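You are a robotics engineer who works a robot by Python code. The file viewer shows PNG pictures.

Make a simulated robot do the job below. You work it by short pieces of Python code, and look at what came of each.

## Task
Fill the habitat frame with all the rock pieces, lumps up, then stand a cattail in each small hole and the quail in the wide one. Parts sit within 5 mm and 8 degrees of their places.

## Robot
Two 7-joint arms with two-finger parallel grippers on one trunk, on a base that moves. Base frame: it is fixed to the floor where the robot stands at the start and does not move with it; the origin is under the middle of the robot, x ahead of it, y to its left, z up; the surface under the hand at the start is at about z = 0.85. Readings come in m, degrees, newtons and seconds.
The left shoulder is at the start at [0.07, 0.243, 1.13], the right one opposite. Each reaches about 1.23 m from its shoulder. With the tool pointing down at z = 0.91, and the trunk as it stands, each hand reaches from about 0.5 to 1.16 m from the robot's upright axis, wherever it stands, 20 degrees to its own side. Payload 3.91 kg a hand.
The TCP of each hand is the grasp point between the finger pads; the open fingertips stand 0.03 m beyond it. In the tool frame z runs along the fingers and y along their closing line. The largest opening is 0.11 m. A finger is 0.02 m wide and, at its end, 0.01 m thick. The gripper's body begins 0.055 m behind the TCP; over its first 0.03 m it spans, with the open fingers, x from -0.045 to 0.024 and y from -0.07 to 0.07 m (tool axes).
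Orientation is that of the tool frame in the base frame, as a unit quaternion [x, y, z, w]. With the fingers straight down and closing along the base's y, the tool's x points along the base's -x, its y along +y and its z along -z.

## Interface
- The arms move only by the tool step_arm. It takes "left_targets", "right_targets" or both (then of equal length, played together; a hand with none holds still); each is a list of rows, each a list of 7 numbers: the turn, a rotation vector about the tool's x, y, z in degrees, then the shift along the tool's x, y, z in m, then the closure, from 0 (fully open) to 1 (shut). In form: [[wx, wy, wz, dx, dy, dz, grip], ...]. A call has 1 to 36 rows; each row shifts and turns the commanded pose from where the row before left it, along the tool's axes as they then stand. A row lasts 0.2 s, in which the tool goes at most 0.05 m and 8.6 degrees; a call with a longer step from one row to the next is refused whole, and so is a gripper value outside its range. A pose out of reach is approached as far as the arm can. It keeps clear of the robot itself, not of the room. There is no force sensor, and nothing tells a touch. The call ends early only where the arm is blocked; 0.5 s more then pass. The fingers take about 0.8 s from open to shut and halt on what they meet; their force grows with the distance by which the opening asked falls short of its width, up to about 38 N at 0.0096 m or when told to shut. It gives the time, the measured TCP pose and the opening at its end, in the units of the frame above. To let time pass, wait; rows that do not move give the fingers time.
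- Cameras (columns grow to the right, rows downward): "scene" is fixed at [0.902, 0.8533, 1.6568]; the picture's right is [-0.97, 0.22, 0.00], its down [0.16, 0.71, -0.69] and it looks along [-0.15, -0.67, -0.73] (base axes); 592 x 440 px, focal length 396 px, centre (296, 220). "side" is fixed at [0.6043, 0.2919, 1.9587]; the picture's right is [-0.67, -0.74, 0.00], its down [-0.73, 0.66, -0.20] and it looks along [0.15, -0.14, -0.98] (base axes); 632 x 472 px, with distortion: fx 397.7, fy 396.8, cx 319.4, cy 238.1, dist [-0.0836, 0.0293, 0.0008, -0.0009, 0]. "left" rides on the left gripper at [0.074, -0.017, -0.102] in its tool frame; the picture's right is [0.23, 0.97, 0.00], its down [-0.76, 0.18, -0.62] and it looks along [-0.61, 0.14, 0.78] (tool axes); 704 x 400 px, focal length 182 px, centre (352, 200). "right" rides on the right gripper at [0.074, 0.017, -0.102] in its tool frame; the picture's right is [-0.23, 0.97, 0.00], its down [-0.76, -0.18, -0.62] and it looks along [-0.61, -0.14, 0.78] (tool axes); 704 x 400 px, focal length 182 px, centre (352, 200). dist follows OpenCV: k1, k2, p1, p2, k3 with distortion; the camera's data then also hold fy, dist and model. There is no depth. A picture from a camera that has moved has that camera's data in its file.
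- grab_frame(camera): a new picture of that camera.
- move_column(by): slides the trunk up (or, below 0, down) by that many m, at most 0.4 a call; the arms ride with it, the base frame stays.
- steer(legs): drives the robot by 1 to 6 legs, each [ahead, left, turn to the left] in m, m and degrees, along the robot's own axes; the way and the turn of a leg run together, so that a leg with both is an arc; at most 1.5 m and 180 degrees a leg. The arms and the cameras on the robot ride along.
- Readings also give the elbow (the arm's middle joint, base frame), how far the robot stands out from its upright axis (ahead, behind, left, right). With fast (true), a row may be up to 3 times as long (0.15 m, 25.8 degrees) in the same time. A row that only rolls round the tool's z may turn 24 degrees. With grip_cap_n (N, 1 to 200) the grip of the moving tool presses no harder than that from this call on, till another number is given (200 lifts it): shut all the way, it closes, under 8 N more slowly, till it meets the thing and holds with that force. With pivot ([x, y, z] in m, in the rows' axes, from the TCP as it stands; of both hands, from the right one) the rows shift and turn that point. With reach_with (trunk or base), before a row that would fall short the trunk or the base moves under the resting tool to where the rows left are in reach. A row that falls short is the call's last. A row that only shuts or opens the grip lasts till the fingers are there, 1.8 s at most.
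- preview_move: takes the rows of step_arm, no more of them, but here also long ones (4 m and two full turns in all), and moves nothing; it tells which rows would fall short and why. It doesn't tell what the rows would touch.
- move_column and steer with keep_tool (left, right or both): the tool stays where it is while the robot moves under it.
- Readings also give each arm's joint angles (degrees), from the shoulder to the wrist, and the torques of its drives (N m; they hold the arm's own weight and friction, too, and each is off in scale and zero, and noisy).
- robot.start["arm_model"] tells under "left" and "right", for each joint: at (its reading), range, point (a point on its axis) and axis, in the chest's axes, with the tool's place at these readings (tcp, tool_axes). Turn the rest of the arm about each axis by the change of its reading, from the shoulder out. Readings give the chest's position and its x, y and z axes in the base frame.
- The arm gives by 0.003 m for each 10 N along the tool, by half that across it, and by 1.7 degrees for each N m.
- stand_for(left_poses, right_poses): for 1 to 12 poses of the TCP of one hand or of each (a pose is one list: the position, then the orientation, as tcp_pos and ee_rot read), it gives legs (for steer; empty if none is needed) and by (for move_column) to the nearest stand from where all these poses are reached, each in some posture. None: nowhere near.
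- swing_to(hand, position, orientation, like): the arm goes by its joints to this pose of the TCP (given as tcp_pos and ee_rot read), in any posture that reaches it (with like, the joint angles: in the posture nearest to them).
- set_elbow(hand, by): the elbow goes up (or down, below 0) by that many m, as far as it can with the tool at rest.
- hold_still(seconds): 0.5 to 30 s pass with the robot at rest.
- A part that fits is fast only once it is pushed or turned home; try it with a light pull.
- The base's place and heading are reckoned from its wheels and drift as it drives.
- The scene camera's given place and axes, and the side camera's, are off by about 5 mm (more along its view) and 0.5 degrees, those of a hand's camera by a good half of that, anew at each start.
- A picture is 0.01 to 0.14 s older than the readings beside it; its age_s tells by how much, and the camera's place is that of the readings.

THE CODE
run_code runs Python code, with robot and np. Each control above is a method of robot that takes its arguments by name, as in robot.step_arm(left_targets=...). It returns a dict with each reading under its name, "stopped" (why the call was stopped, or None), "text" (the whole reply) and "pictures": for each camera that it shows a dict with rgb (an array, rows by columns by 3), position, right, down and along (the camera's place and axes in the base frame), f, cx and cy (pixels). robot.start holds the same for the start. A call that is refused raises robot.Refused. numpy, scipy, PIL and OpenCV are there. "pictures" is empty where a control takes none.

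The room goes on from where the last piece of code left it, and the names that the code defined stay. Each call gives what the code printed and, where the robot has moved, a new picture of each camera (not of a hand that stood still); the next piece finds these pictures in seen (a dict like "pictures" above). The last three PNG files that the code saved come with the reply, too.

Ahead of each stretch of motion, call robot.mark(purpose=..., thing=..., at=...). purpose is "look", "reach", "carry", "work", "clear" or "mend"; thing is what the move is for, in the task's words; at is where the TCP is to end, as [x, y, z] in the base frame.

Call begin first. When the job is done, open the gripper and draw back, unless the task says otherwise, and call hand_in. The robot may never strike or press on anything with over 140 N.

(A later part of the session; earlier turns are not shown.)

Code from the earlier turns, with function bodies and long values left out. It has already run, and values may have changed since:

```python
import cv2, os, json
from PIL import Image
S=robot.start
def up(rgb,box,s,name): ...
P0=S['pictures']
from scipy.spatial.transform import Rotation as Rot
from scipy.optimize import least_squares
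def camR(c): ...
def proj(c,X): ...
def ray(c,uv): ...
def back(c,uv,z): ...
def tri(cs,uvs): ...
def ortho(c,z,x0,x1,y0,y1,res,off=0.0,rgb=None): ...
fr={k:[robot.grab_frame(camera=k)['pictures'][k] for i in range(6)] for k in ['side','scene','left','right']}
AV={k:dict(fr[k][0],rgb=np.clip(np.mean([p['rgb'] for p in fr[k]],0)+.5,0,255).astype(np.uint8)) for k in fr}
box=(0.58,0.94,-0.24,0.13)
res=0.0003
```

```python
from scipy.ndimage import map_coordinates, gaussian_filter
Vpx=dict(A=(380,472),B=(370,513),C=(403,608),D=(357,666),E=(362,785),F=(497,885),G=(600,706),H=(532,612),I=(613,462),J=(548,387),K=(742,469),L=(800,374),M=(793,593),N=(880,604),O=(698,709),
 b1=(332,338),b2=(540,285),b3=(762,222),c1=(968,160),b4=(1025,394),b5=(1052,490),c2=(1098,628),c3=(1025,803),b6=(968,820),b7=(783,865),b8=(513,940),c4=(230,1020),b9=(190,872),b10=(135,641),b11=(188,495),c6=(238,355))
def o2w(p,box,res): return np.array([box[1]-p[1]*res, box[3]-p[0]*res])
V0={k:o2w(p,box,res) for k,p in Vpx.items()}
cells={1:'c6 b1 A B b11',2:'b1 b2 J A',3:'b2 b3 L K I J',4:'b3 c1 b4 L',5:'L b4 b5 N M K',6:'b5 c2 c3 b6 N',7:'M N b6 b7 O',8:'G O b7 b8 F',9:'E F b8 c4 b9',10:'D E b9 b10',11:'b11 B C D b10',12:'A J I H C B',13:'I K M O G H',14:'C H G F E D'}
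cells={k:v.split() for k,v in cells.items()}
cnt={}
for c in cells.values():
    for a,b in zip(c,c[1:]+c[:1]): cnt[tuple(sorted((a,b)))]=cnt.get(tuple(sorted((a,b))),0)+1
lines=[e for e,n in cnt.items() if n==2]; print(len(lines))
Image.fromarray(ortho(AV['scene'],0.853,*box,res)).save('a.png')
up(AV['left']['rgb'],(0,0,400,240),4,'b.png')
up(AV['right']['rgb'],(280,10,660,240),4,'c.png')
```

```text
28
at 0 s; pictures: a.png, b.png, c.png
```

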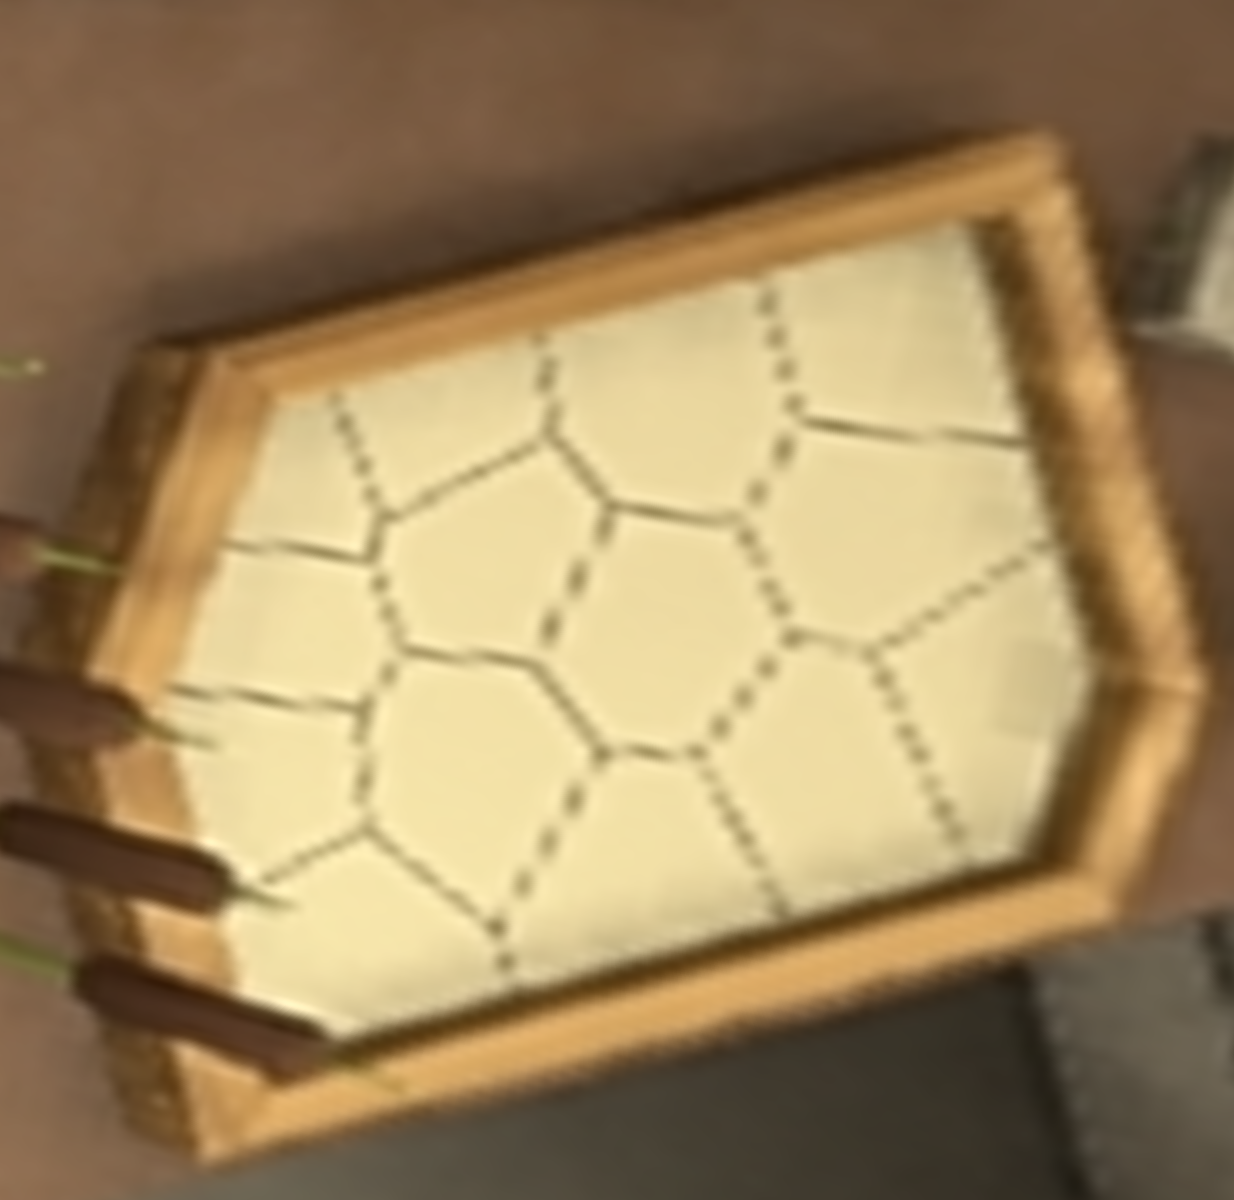

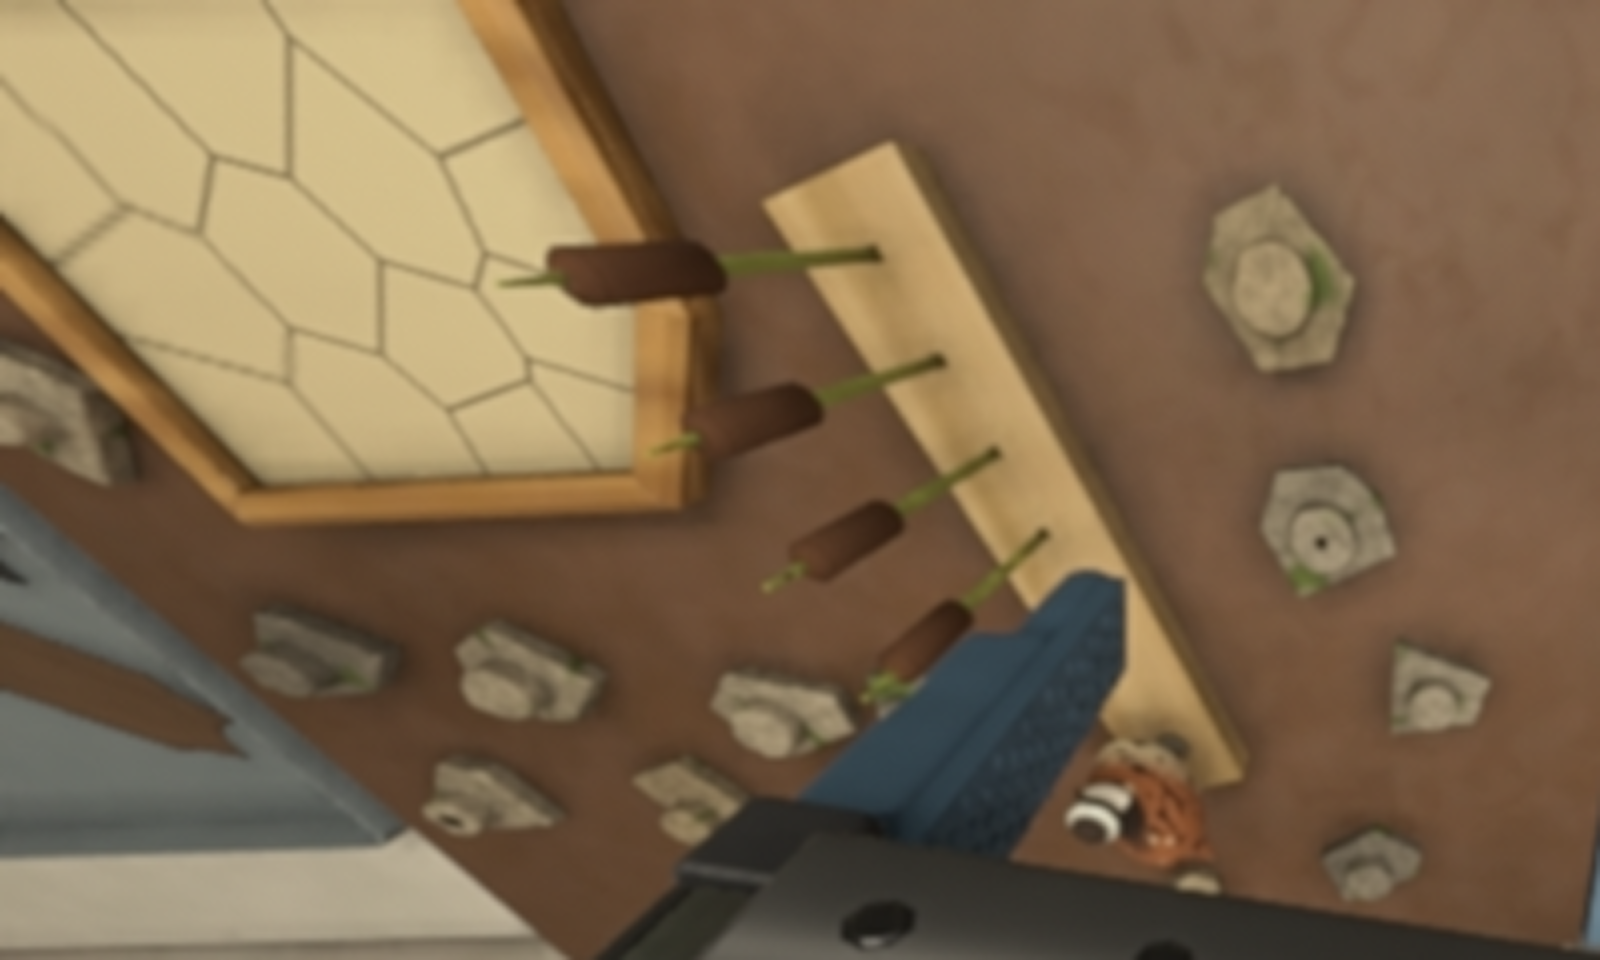

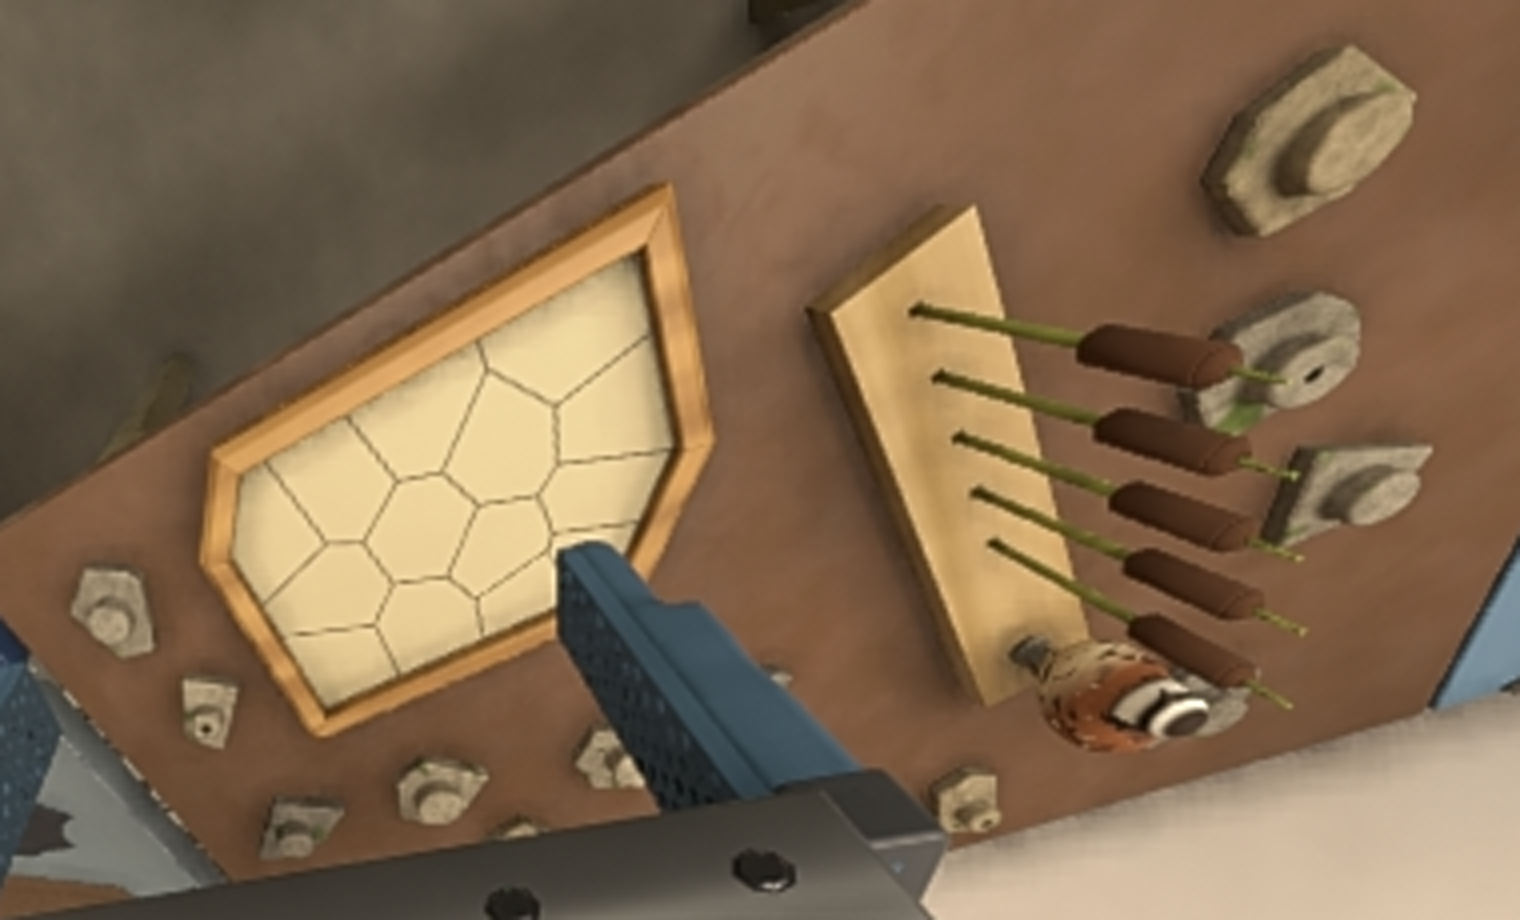

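```python
def ortho(c,z,x0,x1,y0,y1,res,rgb=None):
    xs=np.arange(x1,x0,-res); ys=np.arange(y1,y0,-res)
    Y,X=np.meshgrid(ys,xs)
    uv=proj(c,np.stack([X,Y,np.full_like(X,z)],-1)).astype(np.float32)-0.5
    return cv2.remap(np.ascontiguousarray(c['rgb'] if rgb is None else rgb),uv[...,0],uv[...,1],cv2.INTER_CUBIC)
orth={'side':{k:Vpx[k] for k in 'ABCDEFGHIJKLMNO'},
'right':dict(B=(358,544),C=(390,638),D=(347,695),E=(350,817),F=(485,914),G=(591,738),H=(521,645),I=(600,491),J=(538,421),K=(730,503),L=(790,407),M=(781,625),N=(866,636),O=(689,740)),
'left':dict(A=(415,508),B=(402,544),C=(437,641),D=(396,698),E=(398,821),F=(534,918),G=(642,740),H=(568,649),I=(651,494),J=(587,416),K=(781,502),L=(843,404),M=(835,624),N=(924,636),O=(741,742)),
'scene':dict(A=(385,518),B=(372,560),C=(403,652),D=(362,710),E=(366,828),F=(497,928),G=(603,752),H=(535,662),I=(612,508),J=(548,432),K=(740,520),L=(797,418),M=(792,636),N=(872,652),O=(696,752))}
obs=[]
for cam,d in orth.items():
    for k,p in d.items():
        obs.append((cam,k,proj(AV[cam],np.r_[o2w(p,box,res),0.853])+0.5))
org=dict(side=(130,50),scene=(110,110),right=(280,10),left=(0,0))
man=dict(hW=dict(side=(740,140),scene=(173,246),left=(452,822)),h2=dict(side=(1053,307),scene=(498,144),right=(205,728)),h3=dict(side=(420,492),scene=(251,596)),h4=dict(side=(540,589),scene=(433,545)),
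h5=dict(side=(172,613),scene=(158,885),right=(985,820)),h6=dict(side=(424,1034),scene=(812,849),right=(1314,375),left=(1321,542)),
r1=dict(side=(812,870),right=(830,316),left=(763,204)),r2=dict(side=(781,966),scene=(921,533),right=(974,206),left=(893,141)),r3=dict(side=(291,802),scene=(473,876),left=(1243,775)),
k1=dict(scene=(853,525),right=(916,309),left=(875,254),side=(756,903)),k2=dict(scene=(802,563),right=(938,376),left=(939,360),side=(694,885)),k3=dict(scene=(751,601),right=(958,437),left=(995,454),side=(631,864)),
k4=dict(scene=(695,640),right=(977,492),left=(1044,534),side=(569,843)),k5=dict(scene=(638,682),right=(993,543),side=(507,823)))
for k,d in man.items():
    for cam,p in d.items(): obs.append((cam,k,np.array(org[cam])+(np.array(p)+.5)/4))
def fix(c,d):
    R=camR(c); R2=Rot.from_rotvec(d[:3]).as_matrix()@R
    o=dict(c); o['position']=np.array(c['position'])+R.T@d[3:6]; o['right'],o['down'],o['along']=R2; return o
cams=['side','scene','left','right']
fv=list('ABCDEFGHIJKLMNO'); pv=list(man)
sig=dict(side=np.r_[[np.radians(.35)]*3,.004,.004,.008],scene=np.r_[[np.radians(.35)]*3,.004,.004,.008],left=np.r_[[np.radians(.25)]*3,.002,.002,.003],right=np.r_[[np.radians(.25)]*3,.002,.002,.003])
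def unp(x):
    D={c:x[6*i:6*i+6] for i,c in enumerate(cams)}; zf=x[24]; X={}
    for i,k in enumerate(fv): X[k]=np.r_[x[25+2*i:27+2*i],zf]
    o=25+2*len(fv)
    for i,k in enumerate(pv): X[k]=x[o+3*i:o+3*i+3]
    return D,X
def rf(x):
    D,X=unp(x); C={c:fix(AV[c],D[c]) for c in cams}
    r=[(proj(C[c],X[k])-uv)/0.35 for c,k,uv in obs]+[D[c]/sig[c] for c in cams]
    return np.concatenate(r)
x0=np.r_[np.zeros(24),0.853,np.concatenate([V0[k] for k in fv]),np.concatenate([tri([AV[c] for c,kk,uv in obs if kk==k],[uv for c,kk,uv in obs if kk==k])[0] for k in pv])]
s=least_squares(rf,x0,loss='soft_l1',x_scale=0.001)
D,X=unp(s.x)
np.set_printoptions(precision=4,suppress=True,linewidth=160)
for c in cams: print(c,np.degrees(D[c][:3]),D[c][3:]*1000)
for k in X: print(k,X[k])
r=rf(s.x)[:2*len(obs)].reshape(-1,2)*.35
print(r.std(),[(o[0],o[1],np.round(e,1)) for o,e in zip(obs,r) if np.abs(e).max()>.7])
cov=np.linalg.inv(s.jac.T@s.jac); print(np.sqrt(np.diag(cov))[24:28])
```

```text
side [ 0.3707 -0.1779  0.0132] [-0.11   -0.5374 -2.2066]
scene [-0.1831  0.1795  0.2133] [ 0.7435 -1.2312 -4.0185]
left [ 0.034   0.0667 -0.0948] [-0.4904 -0.3055  5.2913]
right [ 0.1248 -0.1067 -0.0099] [ 0.3008 -0.0854 -2.2585]
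A [0.7863 0.0197 0.8627]
B [0.775  0.0236 0.8627]
C [0.7468 0.0137 0.8627]
D [0.7298 0.0262 0.8627]
E [0.6942 0.0253 0.8627]
F [ 0.6655 -0.0142  0.8627]
G [ 0.7176 -0.0457  0.8627]
H [ 0.7447 -0.0249  0.8627]
I [ 0.7899 -0.0488  0.8627]
J [ 0.8121 -0.0298  0.8627]
K [ 0.7872 -0.0867  0.8627]
L [ 0.8158 -0.1046  0.8627]
M [ 0.7514 -0.1021  0.8627]
N [ 0.7476 -0.1277  0.8627]
O [ 0.717  -0.0746  0.8627]
hW [ 1.1241 -0.166   0.8811]
h2 [ 0.8651 -0.2466  0.88  ]
h3 [1.0675 0.1946 0.8811]
h4 [0.9534 0.1782 0.8814]
h5 [1.1178 0.3838 0.8802]
h6 [0.7699 0.4395 0.881 ]
r1 [0.6781 0.1697 0.874 ]
r2 [0.6428 0.2305 0.8733]
r3 [0.954  0.4093 0.8712]
k1 [0.6859 0.2149 0.8741]
k2 [0.7248 0.2373 0.8737]
k3 [0.7643 0.2599 0.8737]
k4 [0.8036 0.2823 0.8739]
k5 [0.8432 0.3049 0.8732]
0.18596136606605107 [('right', 'h5', array([-0. ,  0.9])), ('side', 'r3', array([-0. ,  1.1]))]
[0.0042 0.0031 0.0022 0.003 ]
at 0 s; pictures: none, as the robot has not moved
```

```python
C0={c:fix(AV[c],D[c]) for c in cams}
ZF=X['A'][2]
Vs={k:back(C0['side'],proj(AV['side'],np.r_[V0[k],0.853])+.5,ZF)[0,:2] for k in V0}
for k in fv: Vs[k]=X[k][:2].copy()
def samp(img,uv): return map_coordinates(img,[uv[...,1]-.5,uv[...,0]-.5],order=3 if img.size<1 else 1,mode='nearest')
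def gray(c): return c['rgb'].astype(float)@np.array([.3,.5,.2])
def ridge(c,a,b,w=2.5,margin=0.005,step=0.003,g=None,thr=6,tr=None):
    g=gray(c) if g is None else g
    L=np.linalg.norm(b-a); 
    if L<2*margin+1e-4: ts=np.array([.5])
    else: ts=np.linspace(margin/L,1-margin/L,max(2,int((L-2*margin)/step)+1))
    out=[]
    for t in ts:
        P=a+(b-a)*t; u=proj(c,P); dd=proj(c,P+(b-a)/L*1e-3)-u; sc=np.linalg.norm(dd); dd/=sc; n=np.array([-dd[1],dd[0]])
        H,W=g.shape
        if not(w+2<u[0]<W-w-2 and w+2<u[1]<H-w-2): continue
        ss=np.arange(-w-1,w+1.01,.25); al=np.linspace(-1,1,5)*max(1,sc*step*500)
        pts=u+ss[:,None,None]*n+al[None,:,None]*dd
        pr=samp(g,pts).mean(1); l,r_=pr[:3].mean(),pr[-3:].mean()
        if min(l,r_)<135 or abs(l-r_)>22: continue
        dk=np.linspace(l,r_,len(pr))-pr
        if dk.max()<thr: continue
        wt=np.clip(dk-0.35*dk.max(),0,None); m=(wt*ss).sum()/wt.sum()
        out.append(u+m*n)
    return np.array(out).reshape(-1,2)
def stepedge(c,a,b,w=2.5,margin=0.008,step=0.004,g=None):
    g=gray(c) if g is None else g
    L=np.linalg.norm(b-a); out=[]
    for t in np.linspace(margin/L,1-margin/L,int((L-2*margin)/step)+1):
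        P=a+(b-a)*t; u=proj(c,P); dd=proj(c,P+(b-a)/L*1e-3)-u; dd/=np.linalg.norm(dd); n=np.array([-dd[1],dd[0]])
        H,W=g.shape
        if not(w+2<u[0]<W-w-2 and w+2<u[1]<H-w-2): continue
        ss=np.arange(-w-.5,w+.51,.25); pts=u+ss[:,None,None]*n+np.linspace(-1,1,5)[None,:,None]*dd
        pr=samp(g,pts).mean(1); gr=np.abs(pr[4:]-pr[:-4]); s2=ss[2:-2]
        if gr.max()<15: continue
        wt=np.clip(gr-.6*gr.max(),0,None); out.append(u+(wt*s2).sum()/wt.sum()*n)
    return np.array(out).reshape(-1,2)
blue=lambda c:c['rgb'][...,2].astype(float)
walls={('c6','c1'):['side','right'],('c1','c2'):['side','scene','left'],('c2','c3'):['side','scene'],('c3','c4'):['side','scene'],('c4','c5'):['right'],('c5','c6'):['right']}
Vs['c5']=Vs['b10'].copy()
Vs['c5']=back(C0['right'],proj(AV['right'],np.r_[o2w((108,675),box,res),0.853])+.5,ZF)[0,:2]
Vs['c4']=back(C0['right'],proj(AV['right'],np.r_[o2w((208,1050),box,res),0.853])+.5,ZF)[0,:2]
def fitline(P):
    w=np.ones(len(P))
    for i in range(8):
        m=(P*w[:,None]).sum(0)/w.sum(); _,_,vt=np.linalg.svd((P-m)*np.sqrt(w)[:,None]); n=vt[1]; e=(P-m)@n; w=1/(1+(e/0.0005)**2)
    return n,n@m,np.median(np.abs(e))
LN={}
for (a,b) in lines:
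    pts=[]
    for c in cams:
        uv=ridge(C0[c],np.r_[Vs[a],ZF],np.r_[Vs[b],ZF],w=2 if c!='left' else 4)
        if len(uv): pts.append(back(C0[c],uv,ZF)[:,:2])
    LN[(a,b)]=np.concatenate(pts)
for (a,b),cs in walls.items():
    pts=[back(C0[c],stepedge(C0[c],np.r_[Vs[a],ZF],np.r_[Vs[b],ZF],g=blue(C0[c])),ZF)[:,:2] for c in cs]
    LN[(a,b)]=np.concatenate(pts)
    print(a,b,[np.round(fitline(p)[0],3).tolist()+[round(1000*np.median((p-Vs[a])@np.array([[0,1],[-1,0]])@(Vs[b]-Vs[a])/np.linalg.norm(Vs[b]-Vs[a])),1)] for p in pts])
onwall=dict(b1=('c6','c1'),b2=('c6','c1'),b3=('c6','c1'),b4=('c1','c2'),b5=('c1','c2'),b6=('c3','c4'),b7=('c3','c4'),b8=('c3','c4'),b9=('c4','c5'),b10=('c4','c5'),b11=('c5','c6'))
keys=list(Vs)
def dl(P,a,b):
    d=(b-a)/np.linalg.norm(b-a); return (P-a)@np.array([-d[1],d[0]])
def rf2(x):
    V=dict(zip(keys,x.reshape(-1,2)))
    return np.concatenate([dl(P,V[a],V[b])/0.0004 for (a,b),P in LN.items()]+[[dl(V[k],V[a],V[b])/0.00002] for k,(a,b) in onwall.items()]+[(V[k]-Vs[k])/0.003 for k in keys])
s2=least_squares(rf2,np.concatenate([Vs[k] for k in keys]),loss='soft_l1',x_scale=0.001)
V=dict(zip(keys,s2.x.reshape(-1,2)))
for k in keys: print(k,V[k],np.round((V[k]-Vs[k])*1000,1))
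for a,b in walls: d=V[b]-V[a]; print(a,b,np.linalg.norm(d),np.degrees(np.arctan2(d[1],d[0])))
def w2o(P,box,res): 
    P=np.asarray(P); return np.stack([(box[3]-P[...,1])/res,(box[1]-P[...,0])/res],-1)
def poly(im,pts,col,closed=True,th=1): cv2.polylines(im,[np.round(np.asarray(pts)*16).astype(np.int32)],closed,col,th,cv2.LINE_AA,4)
im=ortho(C0['side'],ZF,*box,res)
for k,c in cells.items():
    p=w2o([V[v] for v in c],box,res); poly(im,p,(255,0,0)); cv2.putText(im,str(k),tuple(p.mean(0).astype(int).tolist()),0,1,(0,0,255),2)
Image.fromarray(im).save('a.png')
big=(0.6,1.2,-0.34,0.6)
Image.fromarray(ortho(C0['side'],0.866,*big,0.0006)).save('b.png')
```

```text
c6 c1 [[0.964, 0.265, np.float64(1.8)], [0.964, 0.265, np.float64(0.9)]]
c1 c2 [[-0.264, 0.965, np.float64(1.4)], [0.268, -0.964, np.float64(0.6)], [-0.267, 0.964, np.float64(1.3)]]
c2 c3 [[-0.412, -0.911, np.float64(1.3)], [0.373, 0.928, np.float64(-0.5)]]
c3 c4 [[0.964, 0.267, np.float64(-0.8)], [0.965, 0.262, np.float64(-2.3)]]
c4 c5 [[0.252, -0.968, np.float64(-0.6)]]
c5 c6 [[-0.357, -0.934, np.float64(0.6)]]
A [0.7859 0.0202] [-0.4  0.5]
B [0.7749 0.0239] [-0.1  0.3]
C [0.7469 0.0137] [0.1 0. ]
D [0.7296 0.0264] [-0.2  0.2]
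E [0.6944 0.0251] [ 0.2 -0.2]
F [ 0.6646 -0.014 ] [-0.9  0.2]
G [ 0.718  -0.0457] [ 0.4 -0. ]
H [ 0.7444 -0.0244] [-0.4  0.4]
I [ 0.7901 -0.0488] [ 0.2 -0. ]
J [ 0.812  -0.0305] [-0.2 -0.7]
K [ 0.7866 -0.0864] [-0.6  0.3]
L [ 0.8158 -0.1041] [0.  0.5]
M [ 0.7526 -0.1022] [ 1.2 -0.1]
N [ 0.7472 -0.1264] [-0.4  1.3]
O [ 0.717  -0.0741] [-0.   0.5]
b1 [0.8269 0.036 ] [-0.1  1.2]
b2 [ 0.8442 -0.0269] [1.5 0. ]
b3 [ 0.8621 -0.092 ] [0.9 0.8]
c1 [ 0.879  -0.1533] [-0.6  0.8]
b4 [ 0.81   -0.1724] [-0.2 -1.3]
b5 [ 0.7825 -0.18  ] [ 0.8 -0.8]
c2 [ 0.7389 -0.1921] [-1.8  0.9]
c3 [ 0.6868 -0.1695] [-1.8  1.9]
b6 [ 0.683  -0.1553] [-0.7 -0.8]
b7 [ 0.6683 -0.1011] [-2.  -1.6]
b8 [ 0.6461 -0.0193] [-2. -0.]
c4 [0.6224 0.0678] [-2.3  0.7]
b9 [0.6665 0.0793] [-1.8  2.5]
b10 [0.7373 0.0978] [0.3 4.5]
b11 [0.7803 0.0789] [-0.1  1.3]
c6 [0.8191 0.0641] [-2.9  1.4]
c5 [0.7333 0.0967] [-2.6 -0.4]
c6 c1 0.22546579659465063 -74.59225671984444
c1 c2 0.1454167166053306 -164.52056107583414
c2 c3 0.056727134082168576 156.56367071094286
c3 c4 0.2459025160669068 105.18224039952099
c4 c5 0.11454941777504064 14.619958835124867
c5 c6 0.09183436895944101 -20.80729381610585
at 0 s; pictures: a.png, b.png
```

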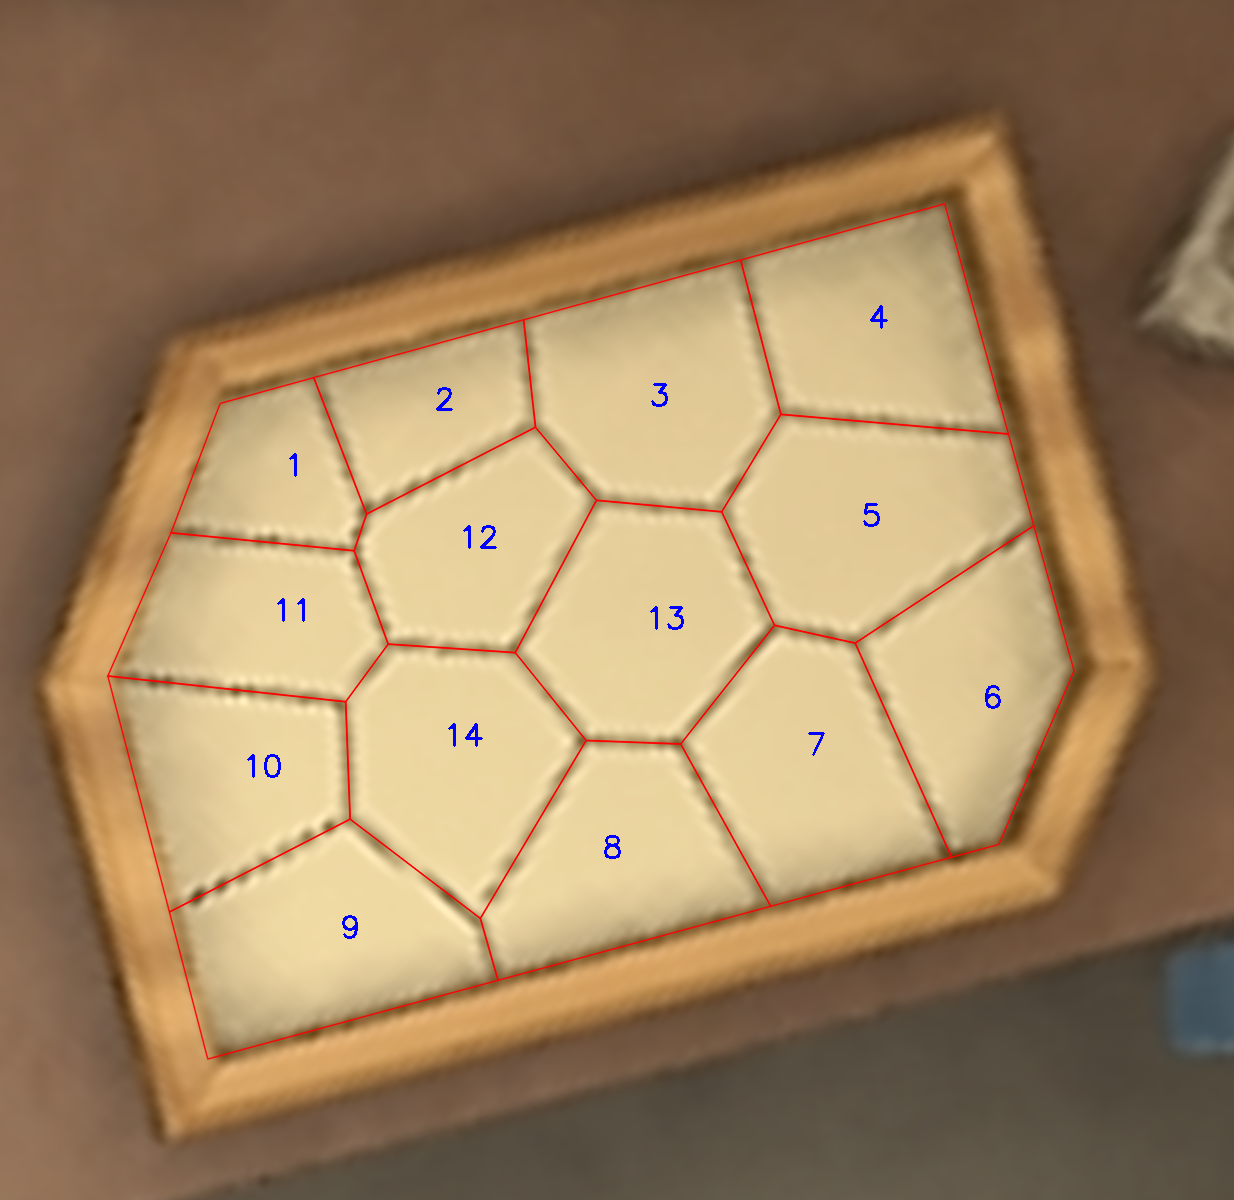

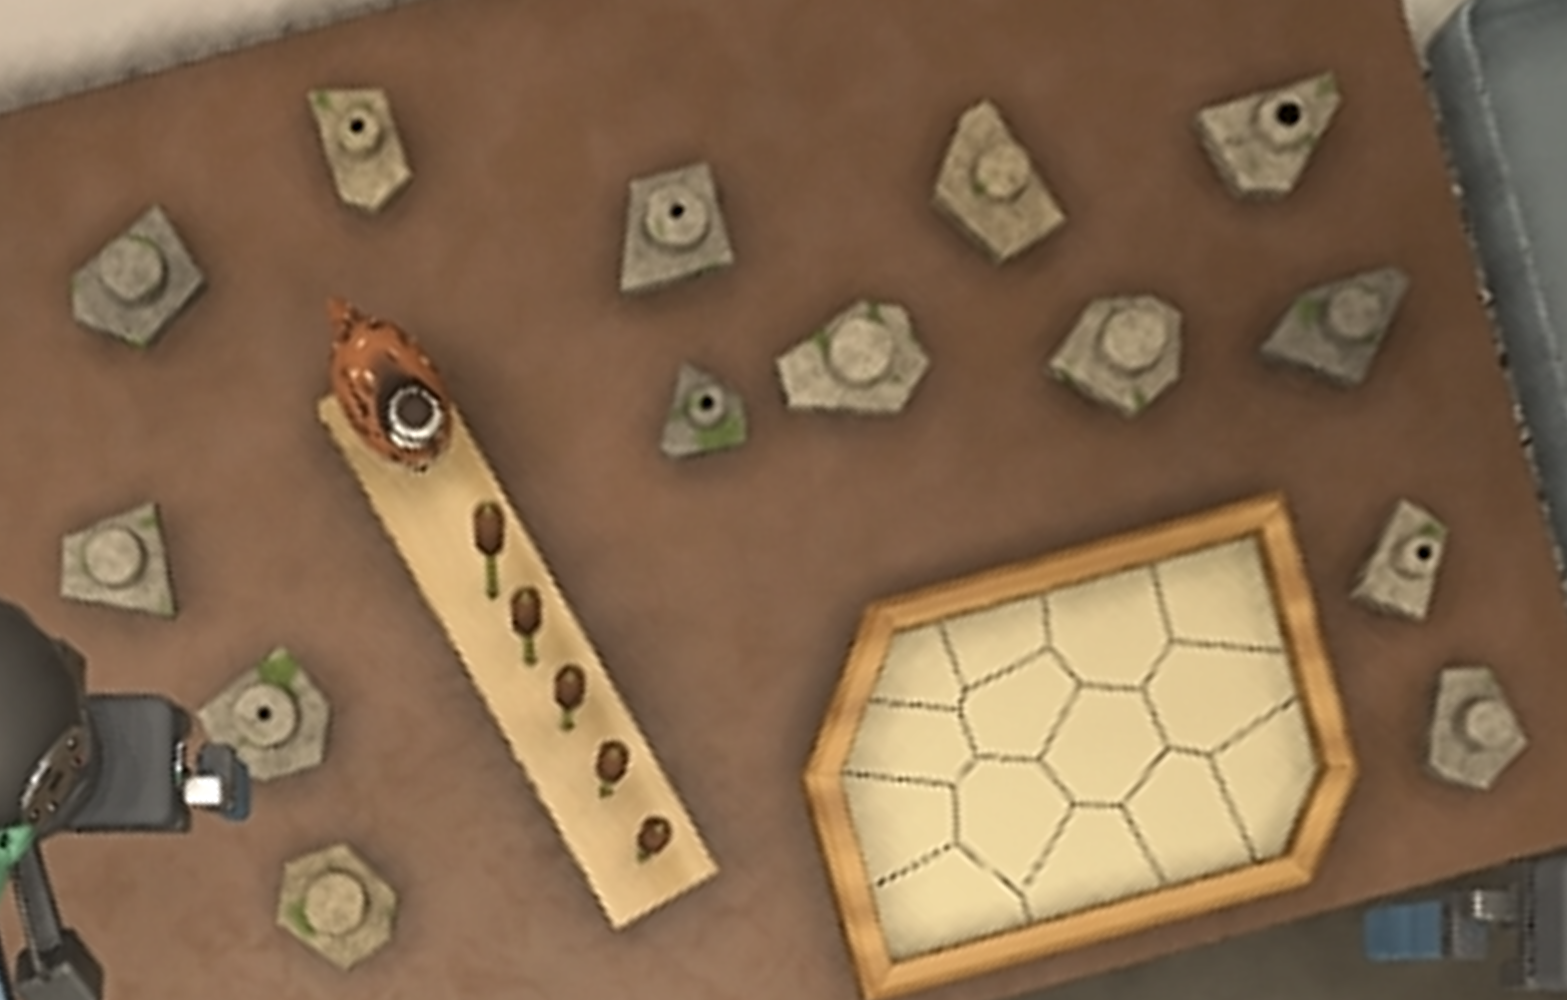

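```python
def R2(t): return np.array([[np.cos(t),-np.sin(t)],[np.sin(t),np.cos(t)]])
def area_c(P):
    x,y=P.T; x1,y1=np.roll(x,-1),np.roll(y,-1); cr=x*y1-x1*y; A=cr.sum()/2
    return A,np.array([((x+x1)*cr).sum(),((y+y1)*cr).sum()])/(6*A)
def ccw(P): return P if area_c(P)[0]>0 else P[::-1]
def inset(P,g):
    P=ccw(np.array(P)); n=len(P); N=[];Dd=[]
    g=np.broadcast_to(g,n)
    for i in range(n):
        d=P[(i+1)%n]-P[i]; d/=np.linalg.norm(d); nn=np.array([d[1],-d[0]]); N.append(nn); Dd.append(nn@P[i]-g[i])
    return np.array([np.linalg.solve([N[i-1],N[i]],[Dd[i-1],Dd[i]]) for i in range(n)])
def cellpoly(V): return {k:ccw(np.array([V[v] for v in c])) for k,c in cells.items()}
CP=cellpoly(V); CC={k:area_c(CP[k])[1] for k in CP}
pcs=dict(a=[(308,89),(385,88),(412,173),(375,213),(340,200)],b=[(157,205),(206,277),(141,348),(78,316),(71,281)],c=[(157,502),(177,615),(61,598),(62,537)],
d=[(283,647),(332,703),(321,762),(252,782),(217,755),(197,710)],e=[(345,843),(397,895),(393,935),(345,969),(278,915),(286,866)],f=[(630,178),(708,163),(733,262),(621,292)],
g=[(688,362),(738,402),(746,418),(742,447),(662,455)],h=[(778,358),(860,299),(905,306),(929,362),(900,412),(786,404)],i=[(985,98),(1066,215),(1000,258),(936,195),(965,112)],
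j=[(1100,297),(1152,294),(1183,313),(1179,372),(1133,412),(1050,362)],k=[(1198,112),(1332,71),(1338,97),(1285,190),(1240,185)],l=[(1263,340),(1298,292),(1398,267),(1408,275),(1360,375)],
m=[(1405,499),(1447,527),(1423,613),(1360,590)],n=[(1444,668),(1489,669),(1528,740),(1487,788),(1434,757)])
PW={k:ccw(np.array([o2w(p,big,0.0006) for p in v])) for k,v in pcs.items()}
an=np.radians(np.arange(360)); U=np.stack([np.cos(an),np.sin(an)],1)
def rad(P):
    P=P-area_c(P)[1]; E=np.roll(P,-1,0)-P; N=np.stack([E[:,1],-E[:,0]],1); N/=np.linalg.norm(N,axis=1)[:,None]; d=(N*P).sum(1)
    q=U@N.T; return np.where(q>1e-6,d/np.maximum(q,1e-6),9).min(1)
match={}
for k,P in PW.items():
    rp=rad(P); res_=[]
    for c in CP:
        rc=rad(inset(CP[c],0.002)); e=np.array([np.sqrt(np.mean((np.roll(rc,t)-rp)**2)) for t in range(360)])
        for t in range(360):
            if e[t]<=e[t-1] and e[t]<e[(t+1)%360]: res_.append((round(e[t]*1000,2),c,t,round(1000*np.mean(rp-np.roll(rc,t)),1)))
    res_.sort(); print(k,area_c(P)[1],[tuple(float(v) for v in r) for r in res_[:3]]); match[k]=res_[0]
print(sorted(m[1] for m in match.values()))
```

```text
a [1.1134 0.3831] [(2.36, 11.0, 293.0, 2.3), (3.89, 7.0, 170.0, -2.9), (4.05, 12.0, 73.0, 1.7)]
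b [1.0314 0.5173] [(1.07, 7.0, 108.0, 0.8), (3.58, 13.0, 166.0, 1.4), (3.8, 3.0, 24.0, 0.1)]
c [0.8618 0.5282] [(2.05, 10.0, 176.0, 1.9), (2.25, 4.0, 358.0, -0.0), (3.64, 14.0, 43.0, -0.9)]
d [0.7681 0.4385] [(1.93, 3.0, 21.0, 1.7), (3.52, 13.0, 329.0, 3.0), (3.93, 14.0, 161.0, 2.9)]
e [0.6575 0.397 ] [(0.92, 13.0, 83.0, 0.2), (1.96, 13.0, 262.0, 0.2), (2.97, 3.0, 129.0, -1.1)]
f [1.0637 0.1964] [(1.84, 4.0, 269.0, 1.8), (3.22, 14.0, 313.0, 0.9), (3.42, 3.0, 177.0, -0.4)]
g [0.9495 0.1775] [(1.07, 1.0, 258.0, 0.2), (2.57, 1.0, 143.0, 0.2), (2.79, 1.0, 15.0, 0.2)]
h [0.9835 0.086 ] [(2.1, 5.0, 182.0, 2.0), (5.4, 7.0, 94.0, 3.2), (5.41, 3.0, 24.0, 2.6)]
i [1.0894 0.0028] [(1.99, 9.0, 108.0, 0.9), (3.46, 7.0, 10.0, 0.9), (3.99, 5.0, 96.0, -0.3)]
j [ 0.9912 -0.0751] [(1.4, 14.0, 271.0, 1.0), (2.78, 3.0, 131.0, -0.2), (3.24, 13.0, 350.0, 1.1)]
k [ 1.122  -0.1629] [(0.96, 8.0, 181.0, 0.6), (3.88, 5.0, 24.0, -2.6), (4.36, 6.0, 126.0, 1.1)]
l [ 1.0085 -0.2037] [(1.53, 6.0, 126.0, -0.7), (4.26, 12.0, 349.0, 1.4), (4.45, 8.0, 183.0, -1.1)]
m [ 0.8645 -0.2443] [(0.69, 2.0, 48.0, 0.6), (3.58, 2.0, 227.0, 0.6), (4.61, 11.0, 253.0, -4.0)]
n [ 0.7646 -0.2857] [(1.44, 12.0, 57.0, -0.0), (3.95, 11.0, 283.0, 0.6), (4.06, 12.0, 254.0, -0.0)]
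[1, 2, 3, 4, 5, 6, 7, 8, 9, 10, 11, 12, 13, 14]
at 0 s; pictures: none, as the robot has not moved
```

```python
def T4(d):
    return tri([C0[c] for c in d],[np.array(org[c])+(np.array(p)+.5)/4 for c,p in d.items()])
print('rim c1',T4(dict(side=(941,345),scene=(463,214),right=(322,737),left=(243,524))))
print('rim c4',T4(dict(side=(984,867),right=(668,183),scene=(920,370))))
print('rim c5',T4(dict(side=(756,623),right=(714,440),left=(688,312))))
print('rim c6',T4(dict(side=(941,345),scene=(463,214))))
print('table corner',T4(dict(side=(1306,350),scene=(657,64))))
for n,d in enumerate([dict(scene=(870,322),right=(1284,380),left=(500,283)),dict(scene=(811,362),right=(1297,477),left=(653,451)),dict(scene=(753,395),right=(1301,558),left=(765,589)),dict(scene=(689,437),right=(1304,632),left=(866,700)),dict(scene=(611,472),right=(1291,707))]): print('tip',n,T4(d))
for n,d in enumerate([dict(scene=(861,418),right=(1080,345),left=(727,266)),dict(scene=(808,455),right=(1097,423),left=(822,402)),dict(scene=(751,495),right=(1111,493),left=(901,513)),dict(scene=(691,536),right=(1127,559),left=(969,611)),dict(scene=(624,576),right=(1131,622))]): print('headbot',n,T4(d))
print('quail head',T4(dict(side=(358,756),scene=(508,629),right=(1187,717),left=(1095,823))))
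print('quail tail',T4(dict(side=(247,735),scene=(368,835))))
print('quail foot',T4(dict(scene=(489,793),right=(1027,652),left=(1170,745))))
print('wall',back(C0['side'],[(276,38),(180,160),(130,224),(86,287)],0.855))
print('wall',back(C0['scene'],[(80,182),(110,340),(132,435)],0.855))
print('near edge',back(C0['side'],[(457,138),(385,265),(285,427)],0.855))
print('base',back(C0['side'],[(395,370),(445,314)],0.25))
def qd(yaw): return (Rot.from_euler('z',yaw,degrees=True)*Rot.from_quat([0,1,0,0])).as_quat().tolist()
Lp=[list(area_c(PW[k])[1])+[0.9]+qd(15) for k in 'abf']+[[0.66,0.04,0.9]+qd(0),[0.71,-0.12,0.9]+qd(0),[0.84,-0.13,1.1]+qd(0),[1.11,0.38,1.02]+qd(15)]
Rp=[list(area_c(PW[k])[1])+[0.9]+qd(15) for k in 'ikl']+[[0.66,0.04,0.9]+qd(0),[0.68,-0.06,0.9]+qd(0),[0.73,-0.16,0.9]+qd(0)]
r=robot.stand_for(left_poses=Lp,right_poses=Rp); print(r['text'])
```

```text
rim c1 (array([ 0.8999, -0.1624,  0.8762]), [array([-0.56,  0.42]), array([0.49, 0.19]), array([-0.58,  0.64]), array([-0.24, -0.05])])
rim c4 (array([0.5984, 0.0799, 0.8695]), [array([ 0.25, -0.04]), array([ 0.32, -0.24]), array([-0.22,  0.12])])
rim c5 (array([0.7669, 0.1041, 0.8715]), [array([ 9.7 , 22.58]), array([-7.08, 14.6 ]), array([-1.91, 17.93])])
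rim c6 (array([ 0.9008, -0.1655,  0.8745]), [array([-0.07, -0.18]), array([0.17, 0.06])])
table corner (array([ 0.7123, -0.3773,  0.8541]), [array([0.6 , 1.79]), array([-1.5 , -0.52])])
tip 0 (array([0.6863, 0.2194, 1.0578]), [array([-0.17, -0.28]), array([0.1 , 0.05]), array([ 0.81, -0.27])])
tip 1 (array([0.7256, 0.2432, 1.0577]), [array([ 0.38, -0.59]), array([-0.62, -0.16]), array([1.6 , 1.11])])
tip 2 (array([0.7637, 0.2638, 1.0592]), [array([ 0.13, -0.26]), array([-0.27,  0.43]), array([ 0.65, -0.25])])
tip 3 (array([0.8037, 0.2869, 1.0586]), [array([ 0.06, -0.14]), array([-0.11,  0.28]), array([ 0.33, -0.23])])
tip 4 (array([0.8476, 0.3041, 1.0594]), [array([0.25, 0.1 ]), array([-0.2 ,  0.28])])
headbot 0 (array([0.6866, 0.2184, 0.9763]), [array([-0.11,  0.55]), array([ 0.5 , -0.87]), array([-1.32,  0.47])])
headbot 1 (array([0.7254, 0.2406, 0.9761]), [array([-0.18,  0.47]), array([ 0.4 , -0.37]), array([-1.  , -0.08])])
headbot 2 (array([0.7646, 0.2627, 0.9751]), [array([-0.02,  0.29]), array([ 0.16, -0.11]), array([-0.51,  0.01])])
headbot 3 (array([0.8048, 0.2859, 0.976 ]), [array([-0.12,  0.19]), array([ 0.21, -0.1 ]), array([-0.32, -0.07])])
headbot 4 (array([0.8467, 0.3053, 0.976 ]), [array([-0.24, -0.08]), array([ 0.16, -0.24])])
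quail head (array([0.9109, 0.3449, 0.9945]), [array([-0.03,  0.07]), array([1.01, 0.86]), array([-0.5 ,  0.52]), array([-0.68,  0.45])])
quail tail (array([1.0014, 0.3962, 0.9097]), [array([-0.15, -0.34]), array([0.46, 0.12])])
quail foot (array([0.9393, 0.3588, 0.8726]), [array([-0.32, -0.8 ]), array([-0.23, -0.5 ]), array([0.63, 0.33])])
wall [[ 1.3505 -0.2011  0.855 ]
 [ 1.2233  0.288   0.855 ]
 [ 1.167   0.5188  0.855 ]
 [ 1.1063  0.725   0.855 ]]
wall [[ 1.351  -0.1984  0.855 ]
 [ 1.2088  0.3704  0.855 ]
 [ 1.1505  0.5767  0.855 ]]
near edge [[ 0.7159 -0.3796  0.855 ]
 [ 0.5857  0.0555  0.855 ]
 [ 0.4514  0.5483  0.855 ]]
base [[ 0.2286  0.2009  0.25  ]
 [ 0.2488 -0.1181  0.25  ]]
legs: [[0.225, 0.15, 0.0]]
by: 0.1
at 0 s; pictures: scene, side
```

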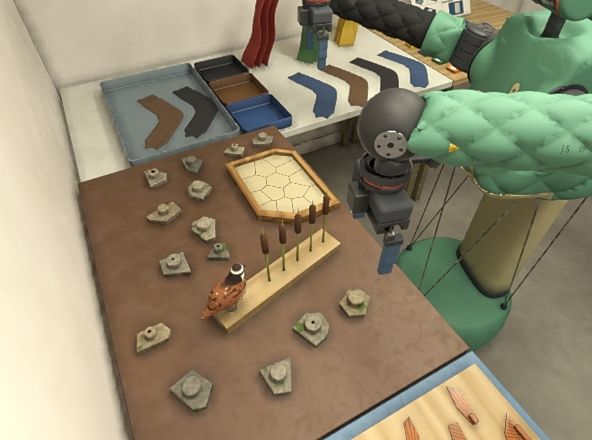

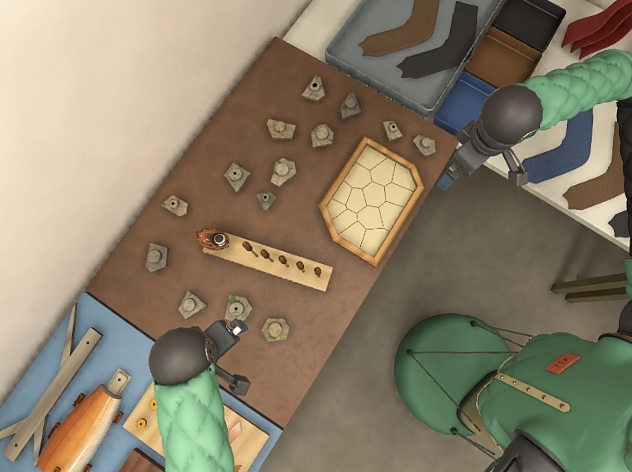

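```python
RD=Rot.from_quat([0,1,0,0])
def Ry(yaw): return Rot.from_euler('z',yaw,degrees=True)*RD
def yaw_of(R):
    m=R.as_matrix(); return np.degrees(np.arctan2(-m[0,1],m[1,1]))
last=robot.start
def meas(h,r=None):
    r=last if r is None else r
    return np.array(r[h+'_tcp_pos'],float),Rot.from_quat(r[h+'_ee_rot'])
def rows_from(p,R,poses):
    rows=[]
    for (q,Q,g) in poses:
        rows.append(list(np.degrees((R.inv()*Q).as_rotvec()))+list(R.inv().apply(np.array(q)-p))+[float(g)]); p,R=np.array(q),Q
    return [[float(v) for v in r] for r in rows]
def prev(h,wps,shift=(0,0,0)):
    p,R=meas(h); ps=[]; y0=yaw_of(R); p0=p
    for w in wps:
        q=np.array(w[:3])-shift; n=int(abs(w[3]-y0)//100)+1
        for i in range(1,n+1): ps.append((p0+(q-p0)*i/n,Ry(y0+(w[3]-y0)*i/n),0))
        y0=w[3]; p0=q
    r=robot.preview_move(**{h+'_targets':rows_from(p,R,ps)})
    return r
sh=np.array([0.12,0.03,0.08])
r=prev('right',[(1.122,-0.163,1.0,90),(1.122,-0.163,0.9,90),(0.68,-0.06,0.98,-90),(0.68,-0.06,0.9,-90)],sh); print(r.keys()); print(r['text'])
print(prev('right',[(1.089,0,1.0,54),(1.089,0,0.9,54),(0.66,0.04,0.98,-54),(0.66,0.04,0.9,-54)],sh)['text'])
print(prev('left',[(1.113,.383,1.1,15),(1.113,.383,0.9,15),(1.113,.383,1.1,15),(0.755,0.055,1.1,82),(0.755,0.055,0.9,82)],sh)['text'])
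print(prev('left',[(1.03,.517,1.1,54),(1.03,.517,0.9,54),(1.03,.517,1.1,54),(0.71,-.12,1.1,-54),(0.71,-.12,0.9,-54)],sh)['text'])
print(prev('left',[(.86,.528,1.1,88),(.86,.528,0.9,88),(.86,.528,1.1,88),(0.71,.06,1.1,-88),(0.71,.06,0.9,-88)],sh)['text'])
```

```text
dict_keys(['stopped', 'text', 'right hand would fall short', 'pictures'])
right hand would fall short: row 1, 2, 3 (row 1: joint 7 at its end (1 is at the shoulder); short by 0.23 m and 42.0 degrees; another posture of the arm reaches the last pose; with reach_with the robot looks for a place from which the rows are in reach)
right hand would fall short: row 1, 2, 3 (row 1: joint 7 at its end (1 is at the shoulder); short by 0.077 m and 8.0 degrees; another posture of the arm reaches the last pose; with reach_with the robot looks for a place from which the rows are in reach)
left hand would fall short: row 1, 2, 3, 4, 5 (row 1: joint 1, 2 at its end (1 is at the shoulder); short by 0.017 m and 1.0 degrees; another posture of the arm reaches the last pose; with reach_with the robot looks for a place from which the rows are in reach)
left hand would fall short: row 5, 6 (row 5: joint 1, 2 at its end (1 is at the shoulder); short by 0.229 m and 35.0 degrees; another posture of the arm reaches the last pose; with reach_with the robot looks for a place from which the rows are in reach)
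left hand would fall short: row 6 (row 6: joint 1, 2 at its end (1 is at the shoulder); short by 0.176 m and 0.0 degrees; another posture of the arm reaches the last pose; with reach_with the robot looks for a place from which the rows are in reach)
at 0 s; pictures: scene, side
```

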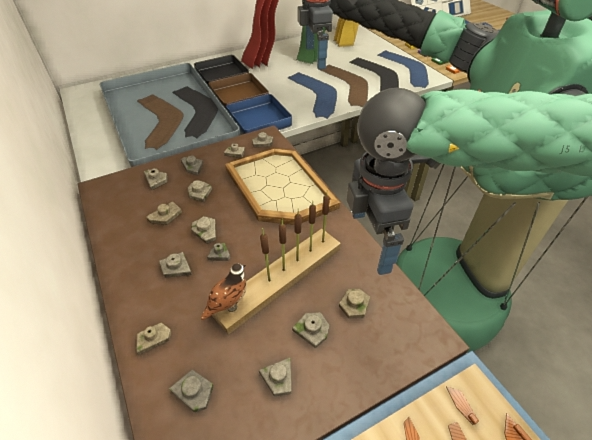

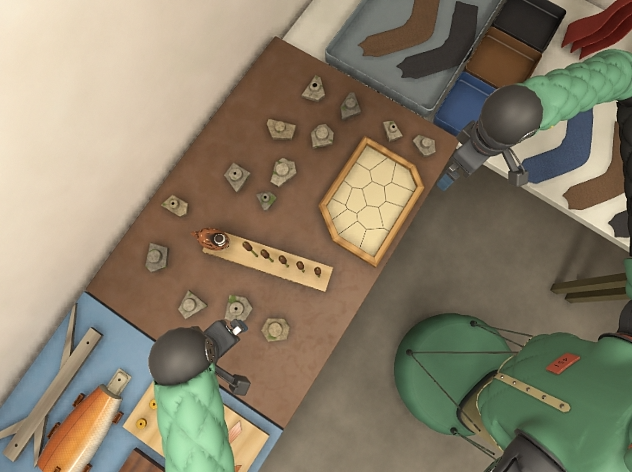

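```python
AM=robot.start['arm_model']
def rodr(a,t):
    K=np.array([[0,-a[2],a[1]],[a[2],0,-a[0]],[-a[1],a[0],0]]); return np.eye(3)+np.sin(t)*K+(1-np.cos(t))*K@K
AMa={h:dict(at=np.array(m['at']),pt=np.array(m['point']),ax=np.array(m['axis'])/np.linalg.norm(m['axis'],axis=1)[:,None],tcp=np.array(m['tcp']),Rt=Rot.from_matrix(np.array(m['tool_axes']).T).as_matrix(),rng=np.array(m['range'])) for h,m in AM.items()}
def fk(h,q):
    m=AMa[h]; R=np.eye(3); t=np.zeros(3); pts=[];axs=[]
    for i in range(7):
        pts.append(R@m['pt'][i]+t); axs.append(R@m['ax'][i])
        Ri=rodr(m['ax'][i],np.radians(q[i]-m['at'][i])); t=R@(m['pt'][i]-Ri@m['pt'][i])+t; R=R@Ri
    return R@m['tcp']+t,R@m['Rt'],np.array(pts),np.array(axs)
def chest(r): return np.array(r['chest position']),np.array(r['chest axes']).T
cp,cR=chest(robot.start)
for h in ['left','right']:
    p,R,pts,_=fk(h,AMa[h]['at']); print(cp+cR@p,cp+cR.T@p,cp+cR@pts[3],robot.start[h+'_tcp_pos'],robot.start[h+'_elbow'])
def ik(h,p,R,q0,cp,cR,elz=None,it=60):
    q=np.array(q0,float); pc=cR.T@(np.array(p)-cp); Rc=cR.T@R.as_matrix()
    for i in range(it):
        t,Rt,pts,axs=fk(h,q); e=np.r_[pc-t,0.3*Rot.from_matrix(Rc@Rt.T).as_rotvec()]
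        J=np.r_[np.cross(axs,t-pts).T,0.3*axs.T]
        if elz is not None:
            Je=np.cross(axs,pts[3]-pts)[:,2].copy(); Je[3:]=0; J=np.r_[J,[Je]]; e=np.r_[e,elz-pts[3][2]]
        if np.abs(e).max()<1e-5: break
        dq=J.T@np.linalg.solve(J@J.T+1e-4*np.eye(len(e)),e); dq*=min(1,0.3/np.abs(dq).max()); q+=np.degrees(dq)
    return q,np.abs(e).max(),cp+cR@pts[3]
for h,sg in [('right',-1),('left',1)]:
    print(h,fk(h,np.zeros(7))[0],fk(h,np.zeros(7))[3].round(1).tolist())
```

```text
[0.6791 0.4716 1.2079] [0.6777 0.4714 1.2205] [0.2199 0.6723 1.425 ] [0.6892, 0.4725, 1.2017] [0.2208, 0.6719, 1.423]
[ 0.6186 -0.1271  1.2417] [ 0.6166 -0.1275  1.2513] [ 0.4894 -0.5691  1.2341] [0.6283, -0.1267, 1.2362] [0.4898, -0.5695, 1.2328]
right [ 0.0708 -0.2424 -1.229 ] [[0.0, -1.0, -0.0], [-1.0, 0.0, -0.0], [0.0, 0.0, -1.0], [-0.0, -1.0, -0.0], [0.0, 0.0, -1.0], [-0.0, -1.0, -0.0], [0.0, 0.0, -1.0]]
left [ 0.0708  0.2426 -1.2284] [[0.0, -1.0, -0.0], [1.0, 0.0, 0.0], [-0.0, -0.0, 1.0], [0.0, -1.0, -0.0], [-0.0, -0.0, 1.0], [0.0, -1.0, -0.0], [-0.0, -0.0, 1.0]]
at 0 s; pictures: none, as the robot has not moved
```

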